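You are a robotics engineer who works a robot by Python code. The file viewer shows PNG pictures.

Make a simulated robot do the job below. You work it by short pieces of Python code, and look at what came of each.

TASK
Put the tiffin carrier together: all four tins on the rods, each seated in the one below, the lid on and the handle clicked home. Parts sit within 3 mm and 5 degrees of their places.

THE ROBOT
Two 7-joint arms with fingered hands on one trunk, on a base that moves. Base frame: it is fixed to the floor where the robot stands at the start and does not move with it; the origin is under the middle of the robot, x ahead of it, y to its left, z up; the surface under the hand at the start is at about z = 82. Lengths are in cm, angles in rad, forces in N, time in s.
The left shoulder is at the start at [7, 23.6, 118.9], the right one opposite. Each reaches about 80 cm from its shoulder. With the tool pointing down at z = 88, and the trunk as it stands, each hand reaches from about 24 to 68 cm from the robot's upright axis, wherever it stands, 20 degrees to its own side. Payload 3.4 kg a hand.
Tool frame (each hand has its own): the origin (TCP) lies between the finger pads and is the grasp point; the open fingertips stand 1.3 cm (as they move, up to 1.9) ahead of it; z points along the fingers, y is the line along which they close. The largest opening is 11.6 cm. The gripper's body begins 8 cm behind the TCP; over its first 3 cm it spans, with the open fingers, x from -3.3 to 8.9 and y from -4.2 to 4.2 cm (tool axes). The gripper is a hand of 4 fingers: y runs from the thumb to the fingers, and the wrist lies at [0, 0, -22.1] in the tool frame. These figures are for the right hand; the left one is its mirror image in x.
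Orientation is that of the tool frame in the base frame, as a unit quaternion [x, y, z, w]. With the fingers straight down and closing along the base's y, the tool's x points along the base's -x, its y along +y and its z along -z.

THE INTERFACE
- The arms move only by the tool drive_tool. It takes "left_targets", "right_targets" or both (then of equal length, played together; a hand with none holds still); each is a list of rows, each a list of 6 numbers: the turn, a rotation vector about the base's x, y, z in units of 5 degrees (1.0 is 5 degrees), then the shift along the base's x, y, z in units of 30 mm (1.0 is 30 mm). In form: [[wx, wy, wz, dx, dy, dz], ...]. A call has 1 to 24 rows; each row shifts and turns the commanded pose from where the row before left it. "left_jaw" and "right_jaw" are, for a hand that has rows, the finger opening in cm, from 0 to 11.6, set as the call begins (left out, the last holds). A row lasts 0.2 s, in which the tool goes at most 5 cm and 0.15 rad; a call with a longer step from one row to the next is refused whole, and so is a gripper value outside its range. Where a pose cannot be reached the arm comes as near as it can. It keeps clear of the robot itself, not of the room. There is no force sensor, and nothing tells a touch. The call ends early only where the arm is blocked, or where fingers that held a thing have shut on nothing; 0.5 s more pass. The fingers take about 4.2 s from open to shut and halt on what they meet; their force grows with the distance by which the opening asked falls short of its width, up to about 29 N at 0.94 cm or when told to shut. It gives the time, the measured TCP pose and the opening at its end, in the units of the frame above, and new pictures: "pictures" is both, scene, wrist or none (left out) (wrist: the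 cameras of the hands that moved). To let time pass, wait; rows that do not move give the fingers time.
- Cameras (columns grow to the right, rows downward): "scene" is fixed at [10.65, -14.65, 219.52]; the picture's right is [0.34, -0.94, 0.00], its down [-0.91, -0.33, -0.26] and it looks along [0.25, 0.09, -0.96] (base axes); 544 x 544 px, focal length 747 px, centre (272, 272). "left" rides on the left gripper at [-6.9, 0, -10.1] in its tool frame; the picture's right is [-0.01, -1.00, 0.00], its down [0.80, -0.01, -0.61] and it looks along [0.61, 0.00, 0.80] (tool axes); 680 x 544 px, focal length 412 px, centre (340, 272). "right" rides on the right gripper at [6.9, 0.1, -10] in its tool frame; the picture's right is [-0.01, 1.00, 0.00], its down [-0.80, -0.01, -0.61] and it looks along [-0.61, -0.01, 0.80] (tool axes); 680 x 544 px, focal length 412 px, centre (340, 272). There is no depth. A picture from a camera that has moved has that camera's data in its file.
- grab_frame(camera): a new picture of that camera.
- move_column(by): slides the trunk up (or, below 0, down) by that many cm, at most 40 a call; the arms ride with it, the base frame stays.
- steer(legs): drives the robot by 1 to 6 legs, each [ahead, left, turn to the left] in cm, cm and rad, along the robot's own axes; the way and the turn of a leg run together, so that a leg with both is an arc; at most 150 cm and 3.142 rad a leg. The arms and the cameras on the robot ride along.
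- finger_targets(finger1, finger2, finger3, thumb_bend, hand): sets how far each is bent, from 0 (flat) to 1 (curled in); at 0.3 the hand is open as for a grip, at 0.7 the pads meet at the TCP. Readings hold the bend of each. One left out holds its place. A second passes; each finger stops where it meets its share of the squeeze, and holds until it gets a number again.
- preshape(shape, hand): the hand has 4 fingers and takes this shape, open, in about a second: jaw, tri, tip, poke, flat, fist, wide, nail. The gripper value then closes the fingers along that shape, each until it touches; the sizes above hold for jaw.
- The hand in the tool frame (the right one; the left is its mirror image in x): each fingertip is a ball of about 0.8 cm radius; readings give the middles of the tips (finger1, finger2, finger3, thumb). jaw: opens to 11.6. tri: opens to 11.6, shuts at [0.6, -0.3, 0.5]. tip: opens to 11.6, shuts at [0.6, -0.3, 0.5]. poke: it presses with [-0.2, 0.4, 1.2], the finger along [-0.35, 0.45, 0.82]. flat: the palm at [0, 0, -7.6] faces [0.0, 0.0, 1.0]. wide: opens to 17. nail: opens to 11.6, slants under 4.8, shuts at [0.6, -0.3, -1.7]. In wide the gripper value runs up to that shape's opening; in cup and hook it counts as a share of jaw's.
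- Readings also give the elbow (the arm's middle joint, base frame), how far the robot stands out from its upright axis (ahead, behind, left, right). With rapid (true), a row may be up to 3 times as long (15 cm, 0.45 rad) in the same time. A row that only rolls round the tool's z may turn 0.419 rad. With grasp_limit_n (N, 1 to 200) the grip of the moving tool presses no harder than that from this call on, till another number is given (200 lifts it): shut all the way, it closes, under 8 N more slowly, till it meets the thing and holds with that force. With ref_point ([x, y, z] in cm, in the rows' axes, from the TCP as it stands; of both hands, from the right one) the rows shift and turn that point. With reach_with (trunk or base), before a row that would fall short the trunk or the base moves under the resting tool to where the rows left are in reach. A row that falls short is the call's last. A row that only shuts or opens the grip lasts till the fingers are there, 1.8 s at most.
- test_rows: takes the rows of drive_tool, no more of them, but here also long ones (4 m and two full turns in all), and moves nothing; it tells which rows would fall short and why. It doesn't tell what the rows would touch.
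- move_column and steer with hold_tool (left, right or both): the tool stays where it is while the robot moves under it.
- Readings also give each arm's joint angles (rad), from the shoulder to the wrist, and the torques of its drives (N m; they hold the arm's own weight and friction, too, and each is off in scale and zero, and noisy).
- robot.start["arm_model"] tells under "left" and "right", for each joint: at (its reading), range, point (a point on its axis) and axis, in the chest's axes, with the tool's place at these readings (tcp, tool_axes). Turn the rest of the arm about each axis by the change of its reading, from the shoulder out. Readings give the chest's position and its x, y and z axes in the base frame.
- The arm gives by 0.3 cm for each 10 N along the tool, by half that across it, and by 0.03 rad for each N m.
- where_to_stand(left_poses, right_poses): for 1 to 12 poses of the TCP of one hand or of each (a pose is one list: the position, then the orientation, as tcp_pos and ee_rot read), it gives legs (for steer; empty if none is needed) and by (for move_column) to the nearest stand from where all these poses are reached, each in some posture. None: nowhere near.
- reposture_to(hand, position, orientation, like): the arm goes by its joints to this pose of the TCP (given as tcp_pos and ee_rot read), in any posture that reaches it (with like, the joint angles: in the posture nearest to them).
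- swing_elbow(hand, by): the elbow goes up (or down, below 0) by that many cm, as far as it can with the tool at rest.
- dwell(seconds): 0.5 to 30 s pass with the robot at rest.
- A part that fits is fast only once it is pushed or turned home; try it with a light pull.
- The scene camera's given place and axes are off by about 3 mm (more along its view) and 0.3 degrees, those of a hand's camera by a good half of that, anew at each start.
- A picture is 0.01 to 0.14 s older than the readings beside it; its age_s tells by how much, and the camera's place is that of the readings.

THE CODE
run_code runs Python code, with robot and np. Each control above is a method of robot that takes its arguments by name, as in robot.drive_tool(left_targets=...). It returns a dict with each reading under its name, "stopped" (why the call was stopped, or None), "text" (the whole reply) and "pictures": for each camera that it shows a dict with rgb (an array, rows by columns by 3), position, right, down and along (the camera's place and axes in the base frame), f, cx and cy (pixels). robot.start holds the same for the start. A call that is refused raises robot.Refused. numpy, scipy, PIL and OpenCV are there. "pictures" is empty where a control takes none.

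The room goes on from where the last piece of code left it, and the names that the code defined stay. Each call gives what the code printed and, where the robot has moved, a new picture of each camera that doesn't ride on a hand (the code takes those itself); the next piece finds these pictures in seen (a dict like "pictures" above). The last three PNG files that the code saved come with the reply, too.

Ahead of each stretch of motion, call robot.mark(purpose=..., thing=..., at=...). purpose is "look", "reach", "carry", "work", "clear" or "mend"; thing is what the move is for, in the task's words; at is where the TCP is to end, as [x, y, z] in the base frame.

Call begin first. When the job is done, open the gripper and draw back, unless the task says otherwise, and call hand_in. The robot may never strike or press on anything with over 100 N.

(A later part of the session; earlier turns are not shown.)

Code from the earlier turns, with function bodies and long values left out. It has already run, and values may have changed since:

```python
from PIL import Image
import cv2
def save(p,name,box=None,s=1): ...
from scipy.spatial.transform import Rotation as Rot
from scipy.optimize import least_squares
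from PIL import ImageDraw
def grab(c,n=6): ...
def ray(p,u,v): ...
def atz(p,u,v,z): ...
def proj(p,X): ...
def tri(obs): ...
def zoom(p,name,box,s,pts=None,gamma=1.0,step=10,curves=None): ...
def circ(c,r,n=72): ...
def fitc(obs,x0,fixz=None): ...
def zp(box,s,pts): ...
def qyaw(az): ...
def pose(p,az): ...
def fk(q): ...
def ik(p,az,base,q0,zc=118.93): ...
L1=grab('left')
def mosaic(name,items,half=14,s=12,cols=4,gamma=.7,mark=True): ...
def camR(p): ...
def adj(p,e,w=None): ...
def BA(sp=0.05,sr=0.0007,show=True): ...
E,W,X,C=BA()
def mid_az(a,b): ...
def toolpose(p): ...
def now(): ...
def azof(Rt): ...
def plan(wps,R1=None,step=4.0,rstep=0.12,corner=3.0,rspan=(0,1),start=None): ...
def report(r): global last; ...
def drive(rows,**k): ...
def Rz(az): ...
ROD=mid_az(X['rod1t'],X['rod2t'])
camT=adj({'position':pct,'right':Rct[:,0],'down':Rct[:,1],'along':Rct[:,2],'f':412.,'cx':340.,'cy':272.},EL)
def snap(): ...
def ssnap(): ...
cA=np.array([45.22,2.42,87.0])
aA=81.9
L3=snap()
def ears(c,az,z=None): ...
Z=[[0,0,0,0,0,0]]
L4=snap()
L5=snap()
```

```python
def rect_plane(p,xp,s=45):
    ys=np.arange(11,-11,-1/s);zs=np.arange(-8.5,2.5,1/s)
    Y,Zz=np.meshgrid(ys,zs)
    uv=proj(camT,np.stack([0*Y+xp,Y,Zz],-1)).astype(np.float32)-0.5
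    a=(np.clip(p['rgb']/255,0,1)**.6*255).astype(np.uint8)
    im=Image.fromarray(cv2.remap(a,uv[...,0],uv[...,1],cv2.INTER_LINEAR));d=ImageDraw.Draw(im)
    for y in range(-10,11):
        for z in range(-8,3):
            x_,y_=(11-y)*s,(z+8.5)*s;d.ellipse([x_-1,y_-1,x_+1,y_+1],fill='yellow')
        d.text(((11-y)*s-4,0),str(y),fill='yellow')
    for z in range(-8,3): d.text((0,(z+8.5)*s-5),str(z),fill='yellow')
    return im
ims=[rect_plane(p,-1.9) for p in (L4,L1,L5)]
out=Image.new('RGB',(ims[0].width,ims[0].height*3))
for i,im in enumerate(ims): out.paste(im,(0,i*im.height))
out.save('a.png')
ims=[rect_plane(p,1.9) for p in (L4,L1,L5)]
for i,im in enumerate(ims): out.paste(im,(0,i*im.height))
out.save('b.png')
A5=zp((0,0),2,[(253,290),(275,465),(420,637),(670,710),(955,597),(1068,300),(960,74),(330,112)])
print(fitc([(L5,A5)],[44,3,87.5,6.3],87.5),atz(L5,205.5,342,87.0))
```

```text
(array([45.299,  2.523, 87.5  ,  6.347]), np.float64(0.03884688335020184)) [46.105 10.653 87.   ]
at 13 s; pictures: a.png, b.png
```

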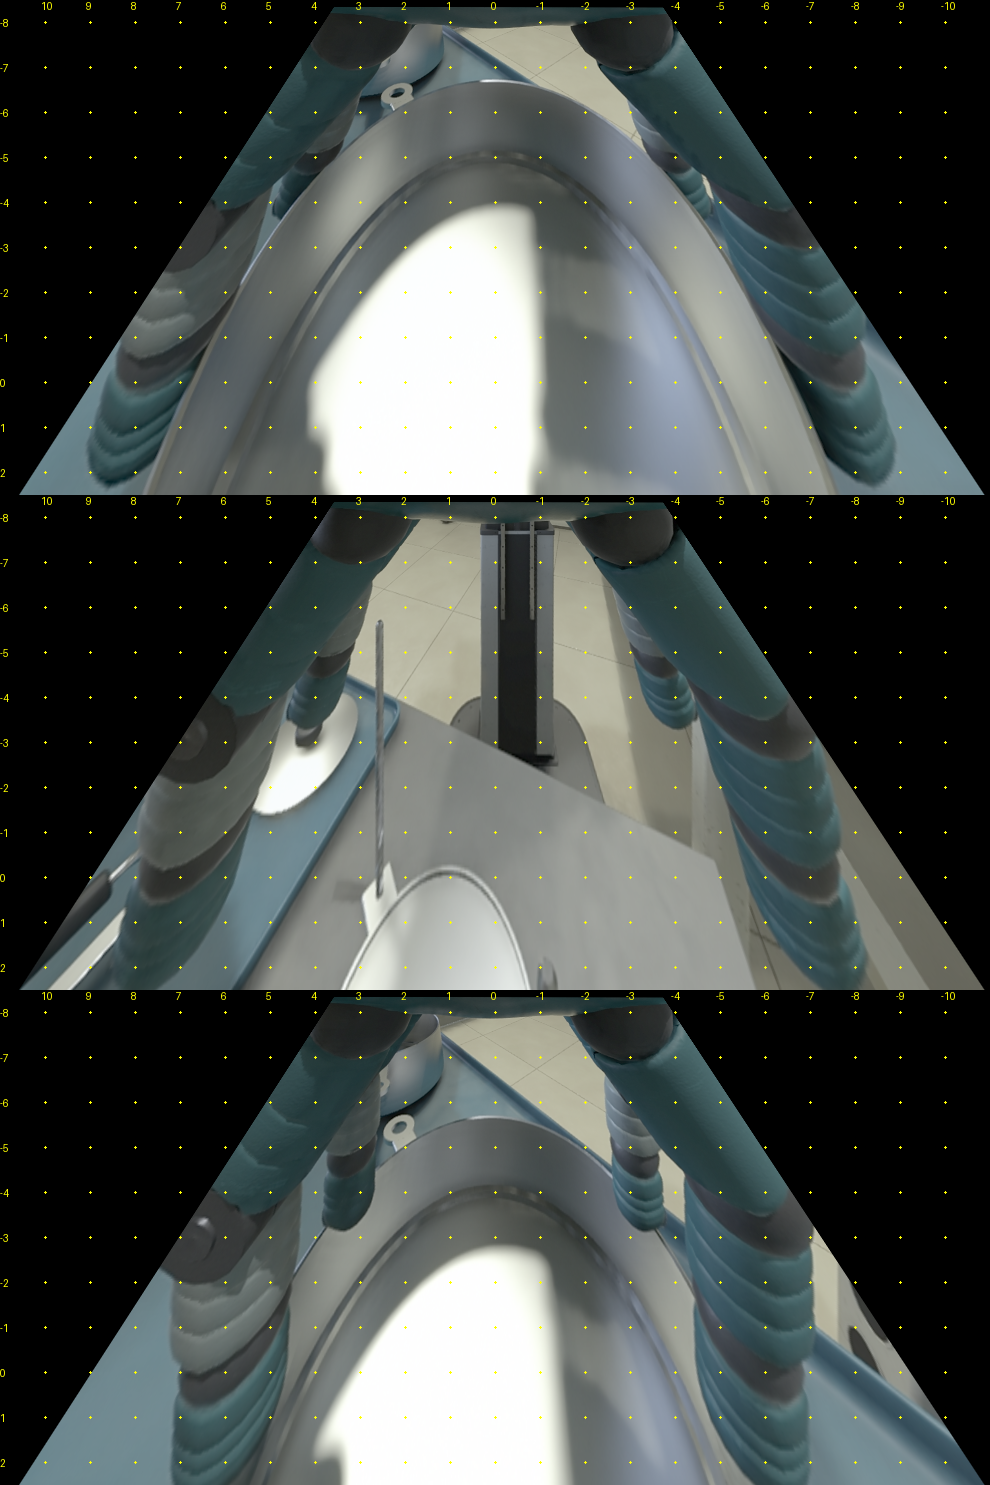

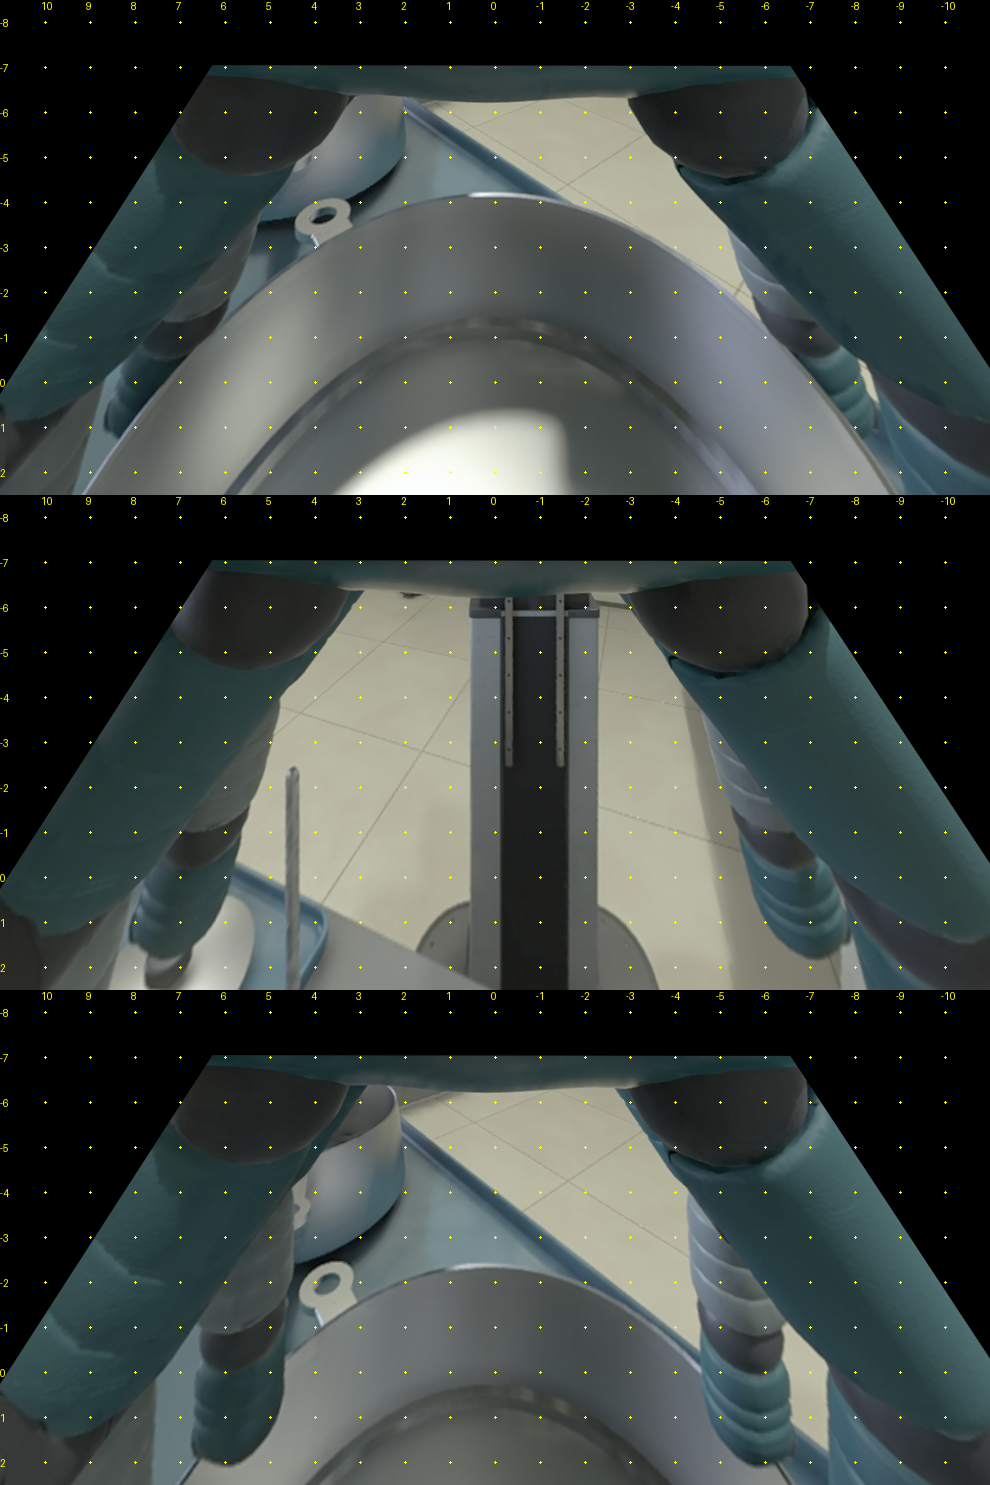

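```python
cA=np.array([45.30,2.54,87.0]);aA=84.2
robot.mark(purpose="mend",thing="largest tin (grip it from inside)",at=[45.3,2.54,86.0])
drive(plan([[cA[0],cA[1],88.9]],Rz(aA+44),rstep=.015),left_jaw=7.2)
```

```text
t 14.5 stopped stopped in row 4 (left hand): the held thing left the tool; the commanded pose is now the measured one | tcp [45.355  2.514 88.613] read [45.43, 2.49, 88.54] az 126.78 z-axis [-0.006  0.002 -1.   ] grip 7.22
   q [1.312, 1.738, -1.73, 2.155, -1.772, 1.208, -1.606] tau [5.9, 1.78, 8.76, -0.27, 0.2, 0.04, -0.1] elbow [25.39, 22.81, 122.28] chest [-0.88, -21.26, 122.39]
   tips [[-1.86, 4.34, 0.49], [1.85, 4.32, 0.57], [1.85, -4.25, 0.59], [-1.82, -4.42, 0.5]] [0.45, 0.46, 0.46, 0.45]
t: 14.5
left_tcp_pos: [45.43, 2.49, 88.54]
left_ee_rot: [0.448, 0.894, -0.001, -0.005]
left_grip_width: 7.22
left_shape: wide
left_bend: [0.45, 0.46, 0.46, 0.45]
left_fingertips: [[-1.86, 4.34, 0.49], [1.85, 4.32, 0.57], [1.85, -4.25, 0.59], [-1.82, -4.42, 0.5]]
left_joint angles: [1.312, 1.738, -1.73, 2.155, -1.772, 1.208, -1.606]
left_joint torques: [5.9, 1.78, 8.76, -0.27, 0.2, 0.04, -0.1]
left_elbow: [25.39, 22.81, 122.28]
right_tcp_pos: [25.15, -62.17, 118.35]
right_ee_rot: [0.219, 0.976, 0.0, 0.0]
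right_grip_width: 11.59
right_shape: jaw
right_bend: [0.3, 0.3, 0.3, 0.3]
right_fingertips: [[1.83, 6.61, 0.52], [-1.91, 6.63, 0.51], [-1.93, -6.65, 0.51], [1.87, -6.61, 0.39]]
right_joint angles: [-0.367, 2.286, 0.686, 1.883, 2.26, -1.543, -0.892]
right_joint torques: [7.36, 4.44, 4.63, -3.46, -0.04, -0.07, 0.03]
right_elbow: [-4.84, -66.88, 139.46]
left joints allow a turn about the tool's z of: [1.396, -4.538]
trunk travel left (down, up): [-73.0, 21.0]
robot x, y, heading: [-1.06, -21.16, -0.443]
stands out: [46.2, 26.3, 57.3, 50.7]
chest position: [-0.88, -21.26, 122.39]
chest axes: [[0.9035, -0.4286, -0.0017], [0.4286, 0.9035, -0.0006], [0.0018, -0.0002, 1.0]]
stopped in row 4 (left hand): the held thing left the tool; the commanded pose is now the measured one
at 14 s; pictures: scene
```

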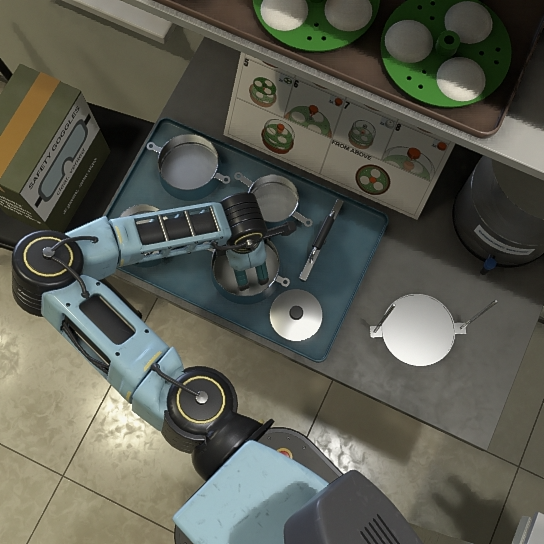

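```python
drive(plan([[cA[0],cA[1],86.0]],Rz(aA+44),step=1.2))
drive(Z,left_jaw=9.8)
L6=snap()
zoom(L6,'a.png',(0,0,680,544),2,step=20,gamma=.8,pts=proj(L6,ears(cA,aA)),curves=[proj(L6,circ([cA[0],cA[1],87.5],6.3))])
```

```text
t 15.8 stopped None | tcp [45.204  2.666 86.026] read [45.33, 2.47, 86.0] az 128.36 z-axis [ 0.003  0.005 -1.   ] grip 7.22
   q [1.264, 1.698, -1.772, 2.124, -1.824, 1.129, -1.55] tau [5.3, 2.31, 7.85, -0.78, -0.13, -0.16, 0.07] elbow [26.35, 22.22, 121.99] chest [-0.92, -21.27, 122.39]
   tips [[-1.86, 4.34, 0.49], [1.85, 4.32, 0.57], [1.92, -4.44, 0.58], [-1.82, -4.42, 0.5]] [0.45, 0.46, 0.45, 0.45]
t 17.2 stopped None | tcp [45.365  2.593 86.158] read [45.18, 2.6, 86.14] az 128.42 z-axis [ 0.008  0.008 -1.   ] grip 9.43
   q [1.265, 1.702, -1.768, 2.128, -1.829, 1.131, -1.546] tau [4.6, 2.16, 6.62, 0.3, 0.56, -0.16, 0.01] elbow [26.46, 22.45, 122.13] chest [-0.93, -21.27, 122.39]
   tips [[-1.89, 4.61, 0.71], [1.87, 4.49, 0.71], [1.94, -4.75, 0.74], [-1.78, -4.77, 0.7]] [0.44, 0.44, 0.43, 0.37]
at 17 s; pictures: scene, a.png
```

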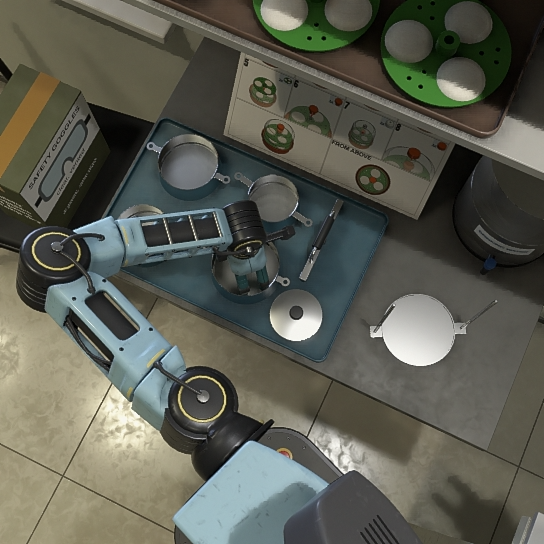

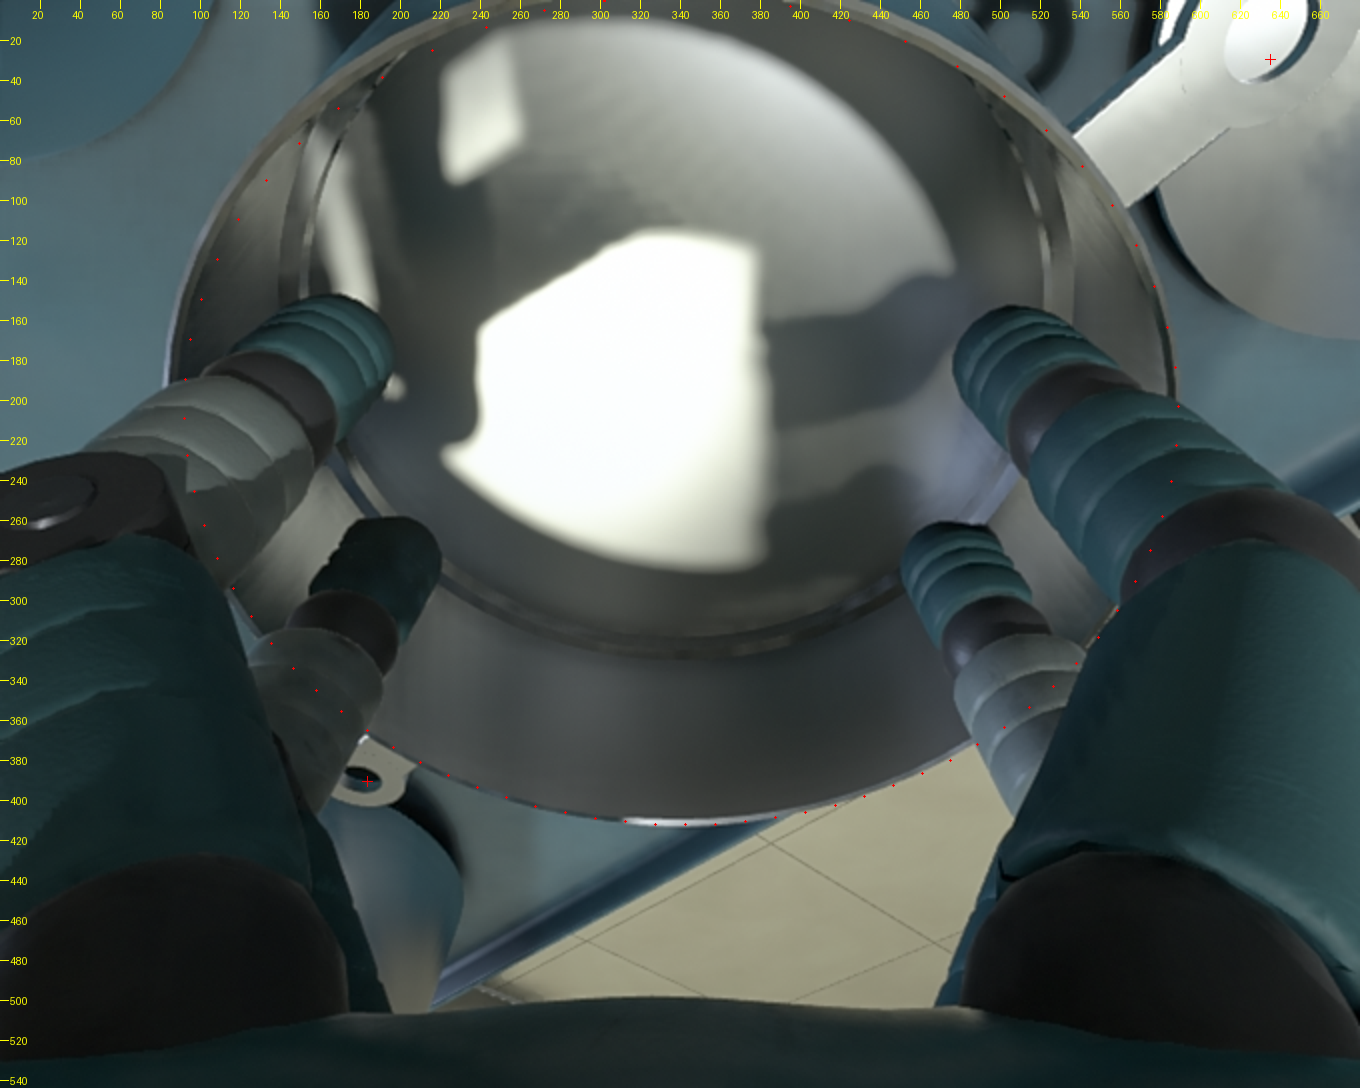

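```python
robot.mark(purpose="carry",thing="largest tin",at=[45.3,-31.7,86.3])
drive([[0,0,0,0,0,.08],[0,0,0,0,0,.12],[0,0,0,0,0,.14]])
L7=snap()
zoom(L7,'a.png',(0,0,680,544),2,step=20,gamma=.8,pts=proj(L6,ears(cA,aA)),curves=[proj(L6,circ([cA[0],cA[1],87.5],6.3))])
```

```text
t 18.4 stopped None | tcp [45.395  2.624 87.068] read [45.26, 2.46, 86.97] az 128.33 z-axis [ 0.001  0.004 -1.   ] grip 9.29
   q [1.274, 1.714, -1.751, 2.14, -1.81, 1.155, -1.555] tau [6.56, 2.48, 8.69, 0.09, 0.11, -0.01, -0.05] elbow [26.32, 22.52, 122.2] chest [-0.87, -21.25, 122.39]
   tips [[-1.94, 4.46, 0.72], [1.92, 4.4, 0.64], [1.87, -4.73, 0.62], [-1.83, -4.87, 0.67]] [0.45, 0.45, 0.42, 0.37]
at 18 s; pictures: scene, a.png
```

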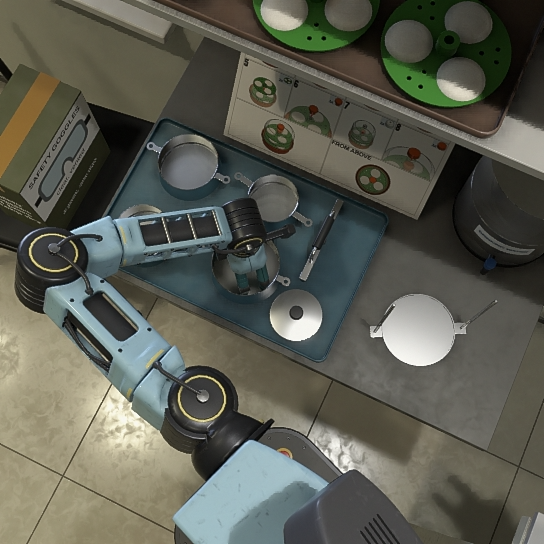

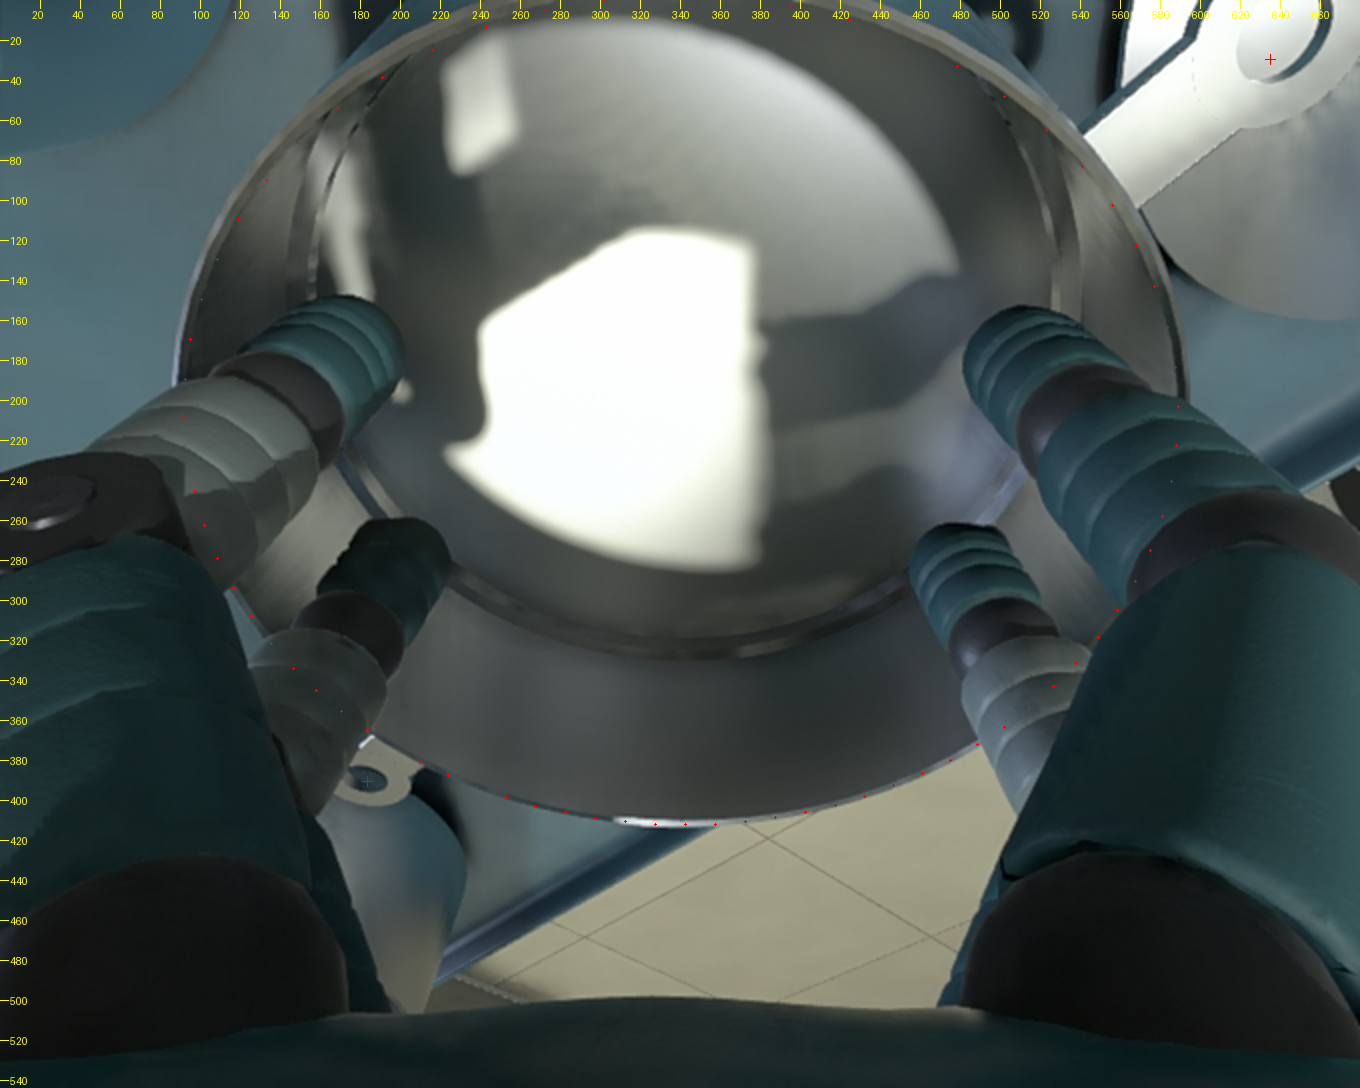

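```python
drive([[0,0,0,0,0,.2],[0,0,0,0,0,.3],[0,0,0,0,0,.3],[0,0,0,0,0,.2]])
L8=snap()
zoom(L8,'a.png',(0,0,680,544),2,step=20,gamma=.8,pts=proj(L6,ears(cA,aA)),curves=[proj(L6,circ([cA[0],cA[1],87.5],6.3))])
```

```text
t 19.7 stopped None | tcp [45.222  2.678 89.899] read [45.25, 2.55, 90.05] az 128.34 z-axis [ 0.004  0.006 -1.   ] grip 9.54
   q [1.304, 1.763, -1.681, 2.183, -1.758, 1.241, -1.578] tau [6.58, 2.33, 9.45, -0.23, 0.19, 0.04, -0.07] elbow [24.84, 22.76, 122.65] chest [-0.87, -21.25, 122.39]
   tips [[-1.94, 4.46, 0.72], [1.92, 4.4, 0.64], [1.96, -4.93, 0.73], [-1.8, -5.0, 0.7]] [0.45, 0.45, 0.42, 0.36]
at 20 s; pictures: scene, a.png
```

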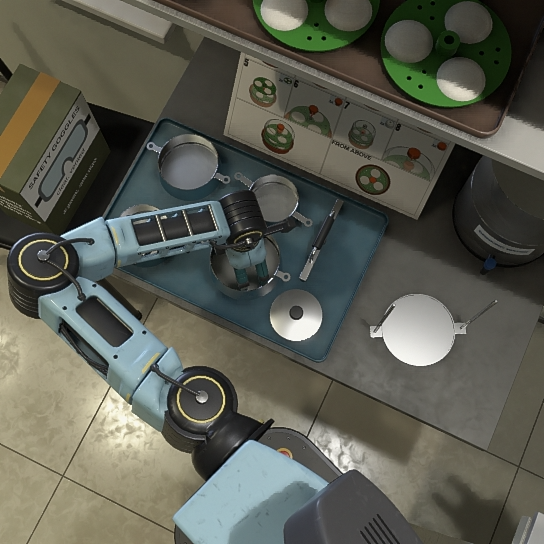

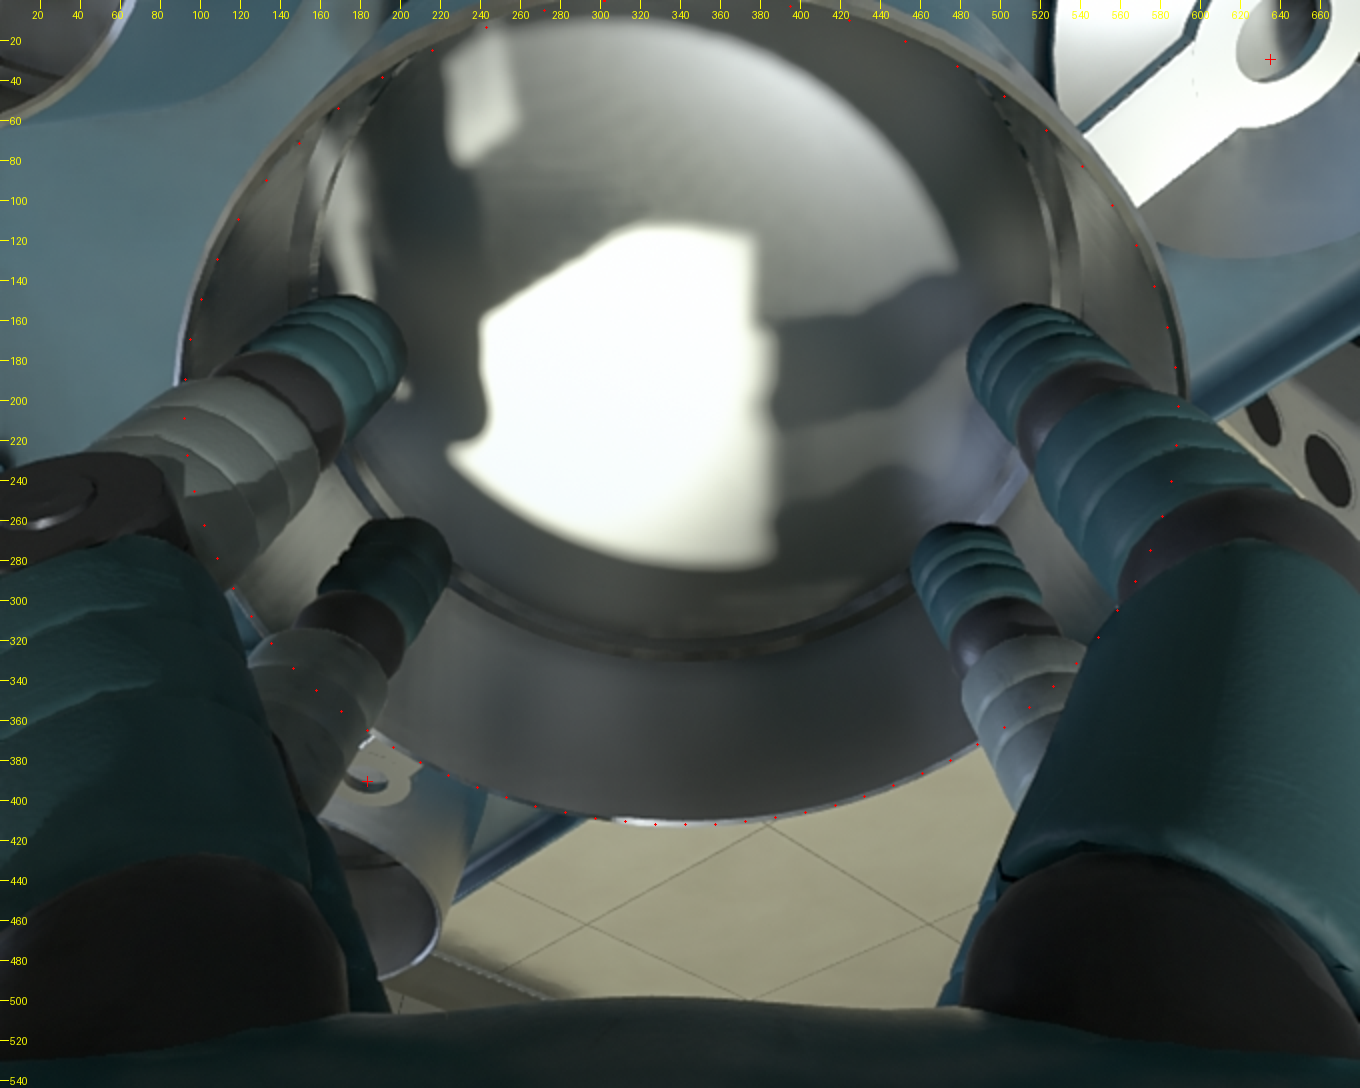

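```python
def two(p,name,b1=(570,0,680,110),b2=(150,340,230,420),s=6.4,**k):
    a=zoom(p,None,b1,s,**k);b=zoom(p,None,b2,a.height/(b2[3]-b2[1]),**k)
    o=Image.new('RGB',(a.width+b.width+4,a.height));o.paste(a,(0,0));o.paste(b,(a.width+4,0));o.save(name)
two(L3,'a.png',gamma=1.5);two(L8,'b.png',gamma=1.0)
```

```text
at 20 s; pictures: a.png, b.png
```

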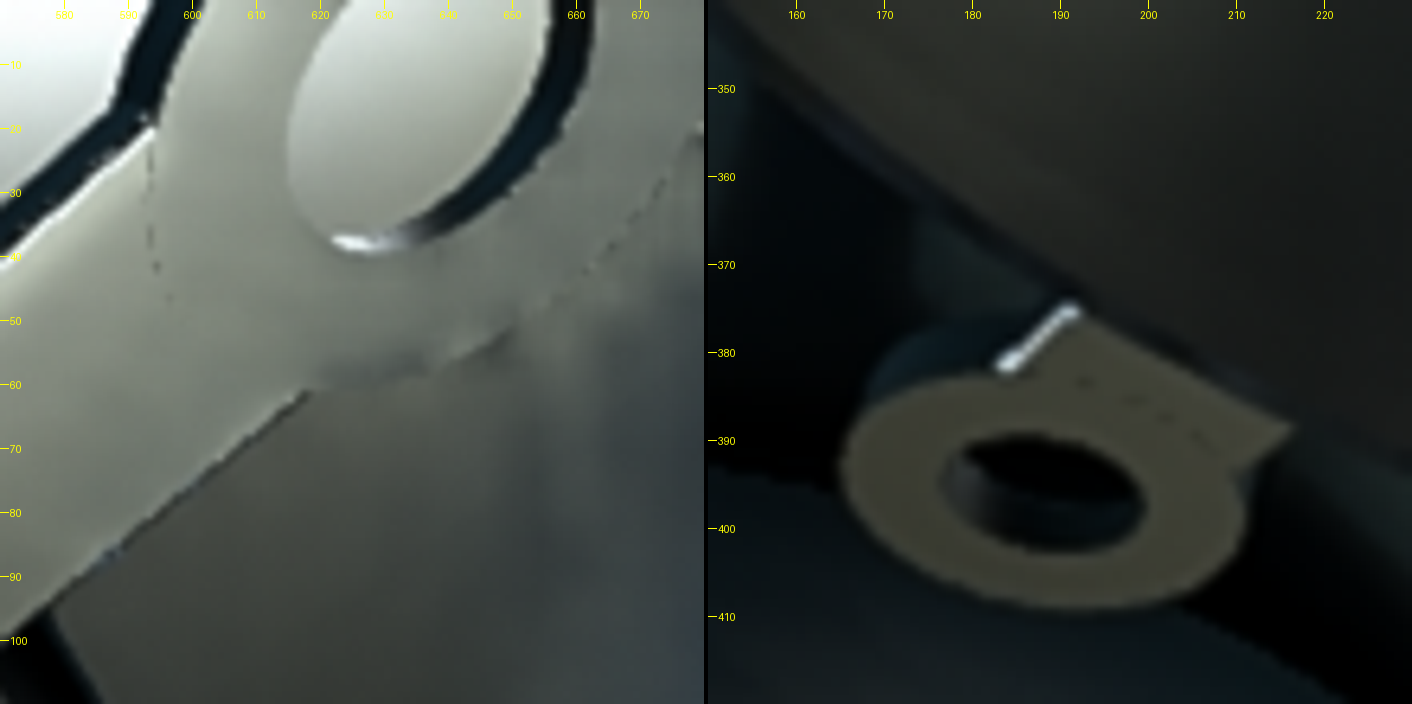

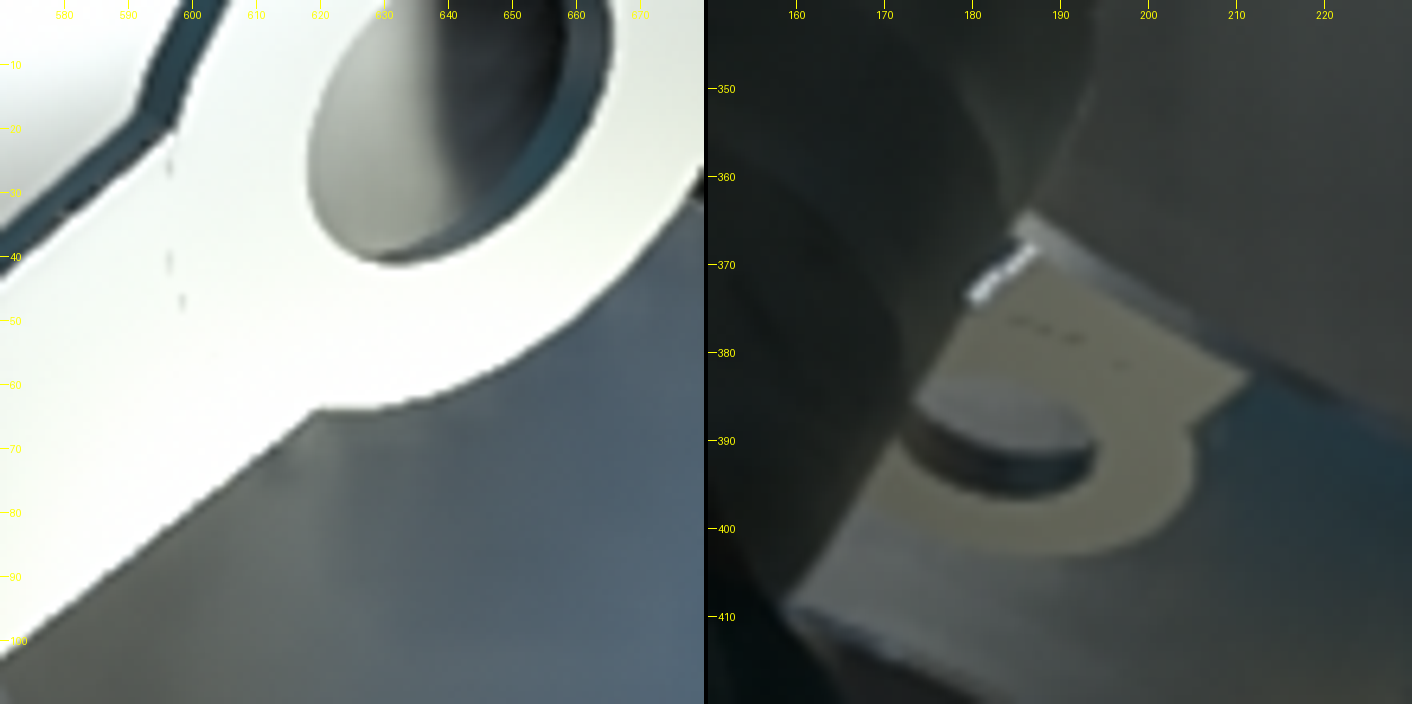

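```python
HD=8.106
def onplane(p,uv,c,Rm,h):
    n=Rm[:,2];out=[]
    for u,v in uv:
        d=ray(p,u,v);t=((c+n*h-p['position'])@n)/(d@n);out.append(Rm.T@(p['position']+t*d-c))
    return np.array(out).reshape(-1,3)
def fittin(p,rim,near,far,c0,az0,R=None,dz=None,rh=None,level=False,R0=6.3,nearo=(),faro=()):
    def un(x): return x[:3],(Rot.from_rotvec([x[3],x[4],0])*Rot.from_euler('z',x[5])).as_matrix()
    def f(x):
        c,Rm=un(x);o=[]
        o+=list((np.linalg.norm(onplane(p,rim,c,Rm,x[7])[:,:2],axis=1)-x[6])/.025)
        for pts,s,rr in [(near,-HD,x[8]),(far,HD,x[8]),(nearo,-HD,x[9]),(faro,HD,x[9])]:
            o+=list((np.linalg.norm(onplane(p,pts,c,Rm,0)[:,:2]-[s,0],axis=1)-rr)/.012)
        o+=[(x[6]-(R or R0))/(.01 if R else 1),(x[7]-(dz or .4))/(.01 if dz else 1),(x[8]-(rh or .42))/(.003 if rh else 1),(x[9]-.83)/.03]
        o+=list(x[3:5]/(.002 if level else .03))
        return np.array(o)
    r=least_squares(f,np.r_[c0,0,0,np.radians(az0),R or R0,.4,.42,.83])
    sd=np.sqrt(np.diag(np.linalg.inv(r.jac.T@r.jac)))
    print('tin c',r.x[:3],'tilt',np.degrees(r.x[3:5]),'az %.2f'%np.degrees(r.x[5]),'R,dz,rh,ro',r.x[6:],'rms %.2f'%np.std(r.fun),'sd',sd[:3],np.degrees(sd[3:6]))
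    return un(r.x)
def NP(pts): return zp((570,0),6.4,pts)
def FP(pts): return zp((150,340),8.8,[(x-708,y) for x,y in pts])
def FULL(pts): return zp((0,0),2,pts)
fittin(L3,FULL([(176,400),(205,558),(385,748),(660,832),(900,790),(1125,612),(1191,390),(1135,203),(1079,134),(900,33),(400,64),(250,200)]),
  NP([(287,165),(300,80),(370,255),(450,232),(530,172),(585,70),(594,15)]),FP([(940,480),(1025,432),(1145,505),(1065,554),(980,535),(1105,452)]),[45.2,2.4,87],82,level=True)
cT,RT=fittin(L8,FULL([(173,380),(200,262),(300,115),(470,0),(375,737),(660,829),(975,742),(1191,395),(1138,207),(1082,133),(860,0)]),
  NP([(307,165),(325,75),(395,265),(480,238),(560,168),(605,85),(614,30)]),FP([(902,430),(1097,452),(1020,499),(945,482),(1070,405),(985,379)]),[45.2,2.4,91],84,level=True)
zoom(L8,'a.png',(0,0,680,544),2,step=20,gamma=.8,curves=[proj(L8,circ([0,0,.43],6.33)@RT.T+cT),proj(L8,circ([HD,0,0],.42,16)@RT.T+cT),proj(L8,circ([-HD,0,0],.42,16)@RT.T+cT)])
```

```text
tin c [45.283  2.333 86.979] tilt [0.063 0.022] az 82.33 R,dz,rh,ro [6.264 0.591 0.417 0.83 ] rms 1.01 sd [0.008 0.009 0.009] [0.088 0.099 0.063]
tin c [45.276  2.464 90.817] tilt [0.082 0.016] az 84.38 R,dz,rh,ro [6.296 0.571 0.409 0.83 ] rms 1.44 sd [0.007 0.009 0.009] [0.09  0.102 0.063]
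at 20 s; pictures: a.png
```

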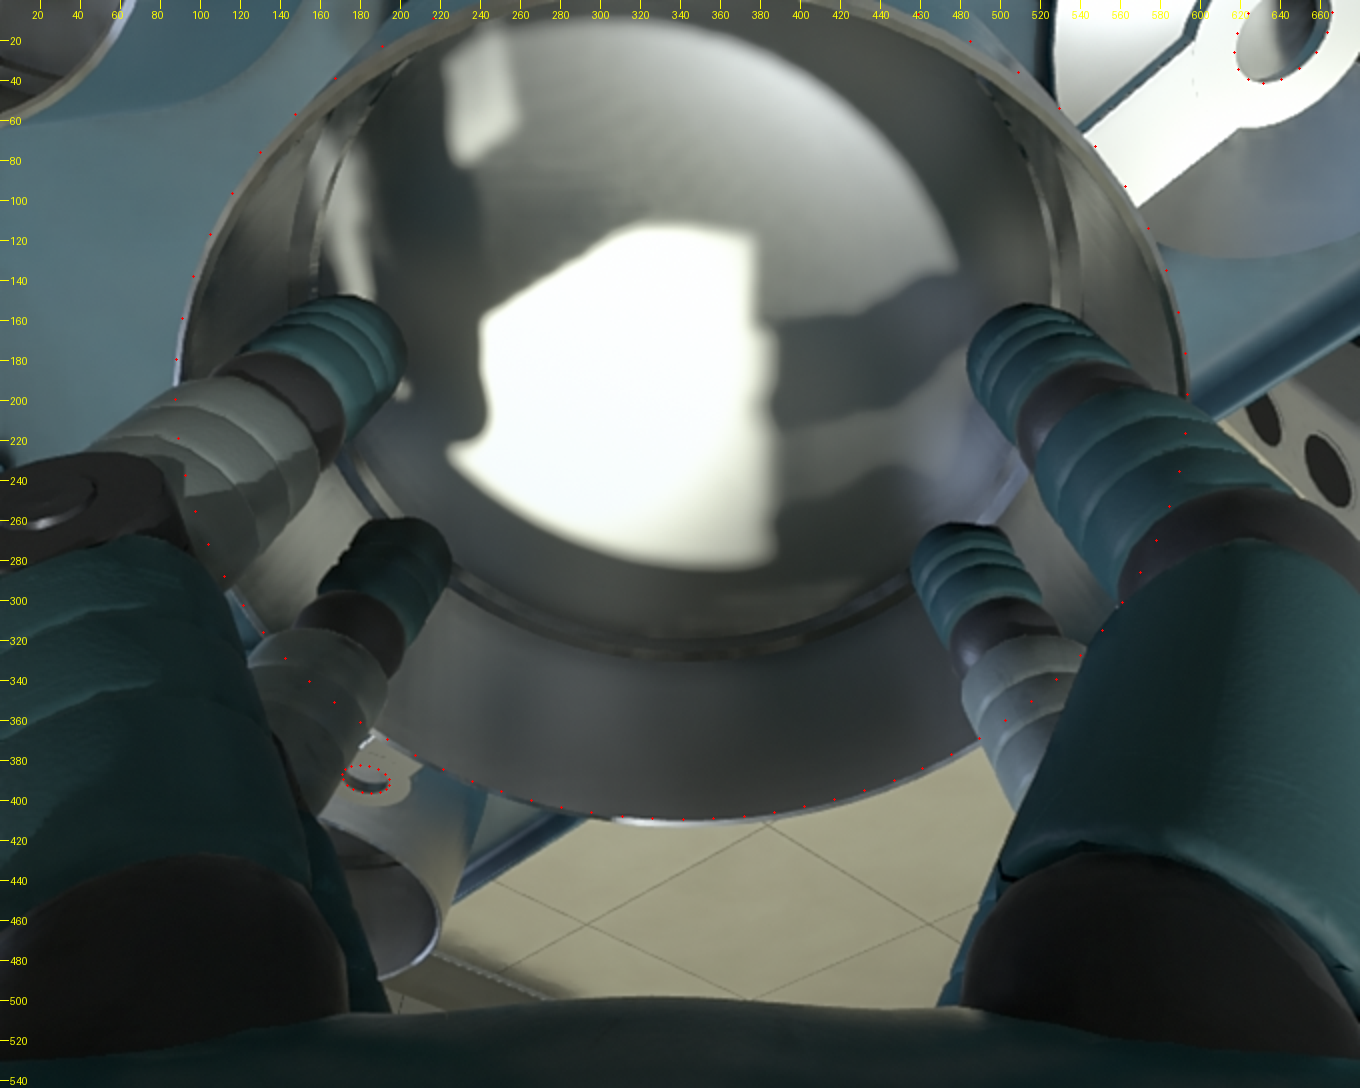

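```python
def inhand(p,c,Rm): return p['tR'].T@(c-p['tp']),p['tR'].T@Rm
def tcp_for(H,c,az):
    Rt=Rot.from_euler('z',az,degrees=True).as_matrix()@H[1].T
    return np.array(c)-Rt@H[0],Rt
H=inhand(L8,cT,RT);print(H)
cR,aR=ROD
pg,Rg=tcp_for(H,cR+[0,0,1.2],aR);print(pg,azof(Rg),Rg[:,2])
rows=plan([[45.2,1,96],[45.2,-10,110.4],[pg[0],pg[1],110.4],pg],Rg,step=3.0,corner=3,rspan=(.15,.8))
t=robot.test_rows(left_targets=rows)['text'];print(len(rows),t)
if 'every row' in t:
    drive(rows)
    L9=snap();S9=ssnap()
    c9,R9=L9['tp']+L9['tR']@H[0],L9['tR']@H[1];print(c9,azof(R9),R9[:,2])
    cv_=[proj(L9,circ([HD,0,0],.42,16)@R9.T+c9),proj(L9,circ([-HD,0,0],.42,16)@R9.T+c9)]
    zoom(L9,'a.png',(0,0,680,544),2,step=20,gamma=.8,curves=cv_,pts=proj(L9,[X['rod1t'],X['rod2t']]))
    two(L9,'b.png',gamma=.8,curves=cv_,pts=proj(L9,[X['rod1t'],X['rod2t']]))
    zoom(S9,'c.png',(360,240,520,380),7,gamma=.8,pts=proj(S9,[X['rod1t'],X['rod2t'],c9+R9[:,0]*HD,c9-R9[:,0]*HD]))
```

```text
(array([-0.198, -0.084, -0.919]), array([[ 0.72 ,  0.694,  0.001],
       [ 0.694, -0.72 ,  0.006],
       [ 0.005, -0.003, -1.   ]]))
[ 45.151 -31.508 104.933] 155.89904171294188 [ 0.001  0.006 -1.   ]
19 every row is in reach
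left fingertips at the last pose, as now bent (base frame): [[48.7, -28.4, 104.4], [45.3, -26.8, 104.4], [41.4, -35.3, 104.4], [44.8, -36.9, 104.4]]
t 24.1 stopped None | tcp [ 45.274 -31.595 105.027] read [45.27, -31.8, 105.01] az 155.85 z-axis [ 0.003 -0.001 -1.   ] grip 9.61
   q [1.602, 0.604, -1.459, 1.752, -1.524, 1.693, -0.396] tau [17.16, 0.49, 10.39, -0.62, 0.1, -0.16, -0.12] elbow [43.03, -1.18, 123.11] chest [-0.84, -21.49, 122.33]
   tips [[-1.94, 4.46, 0.72], [1.92, 4.4, 0.64], [1.96, -4.93, 0.73], [-1.91, -5.03, 0.75]] [0.45, 0.45, 0.42, 0.36]
[ 45.417 -31.751 105.947] 111.89085885304988 [-0.002  0.007  1.   ]
at 24 s; pictures: scene, a.png, b.png, c.png
```

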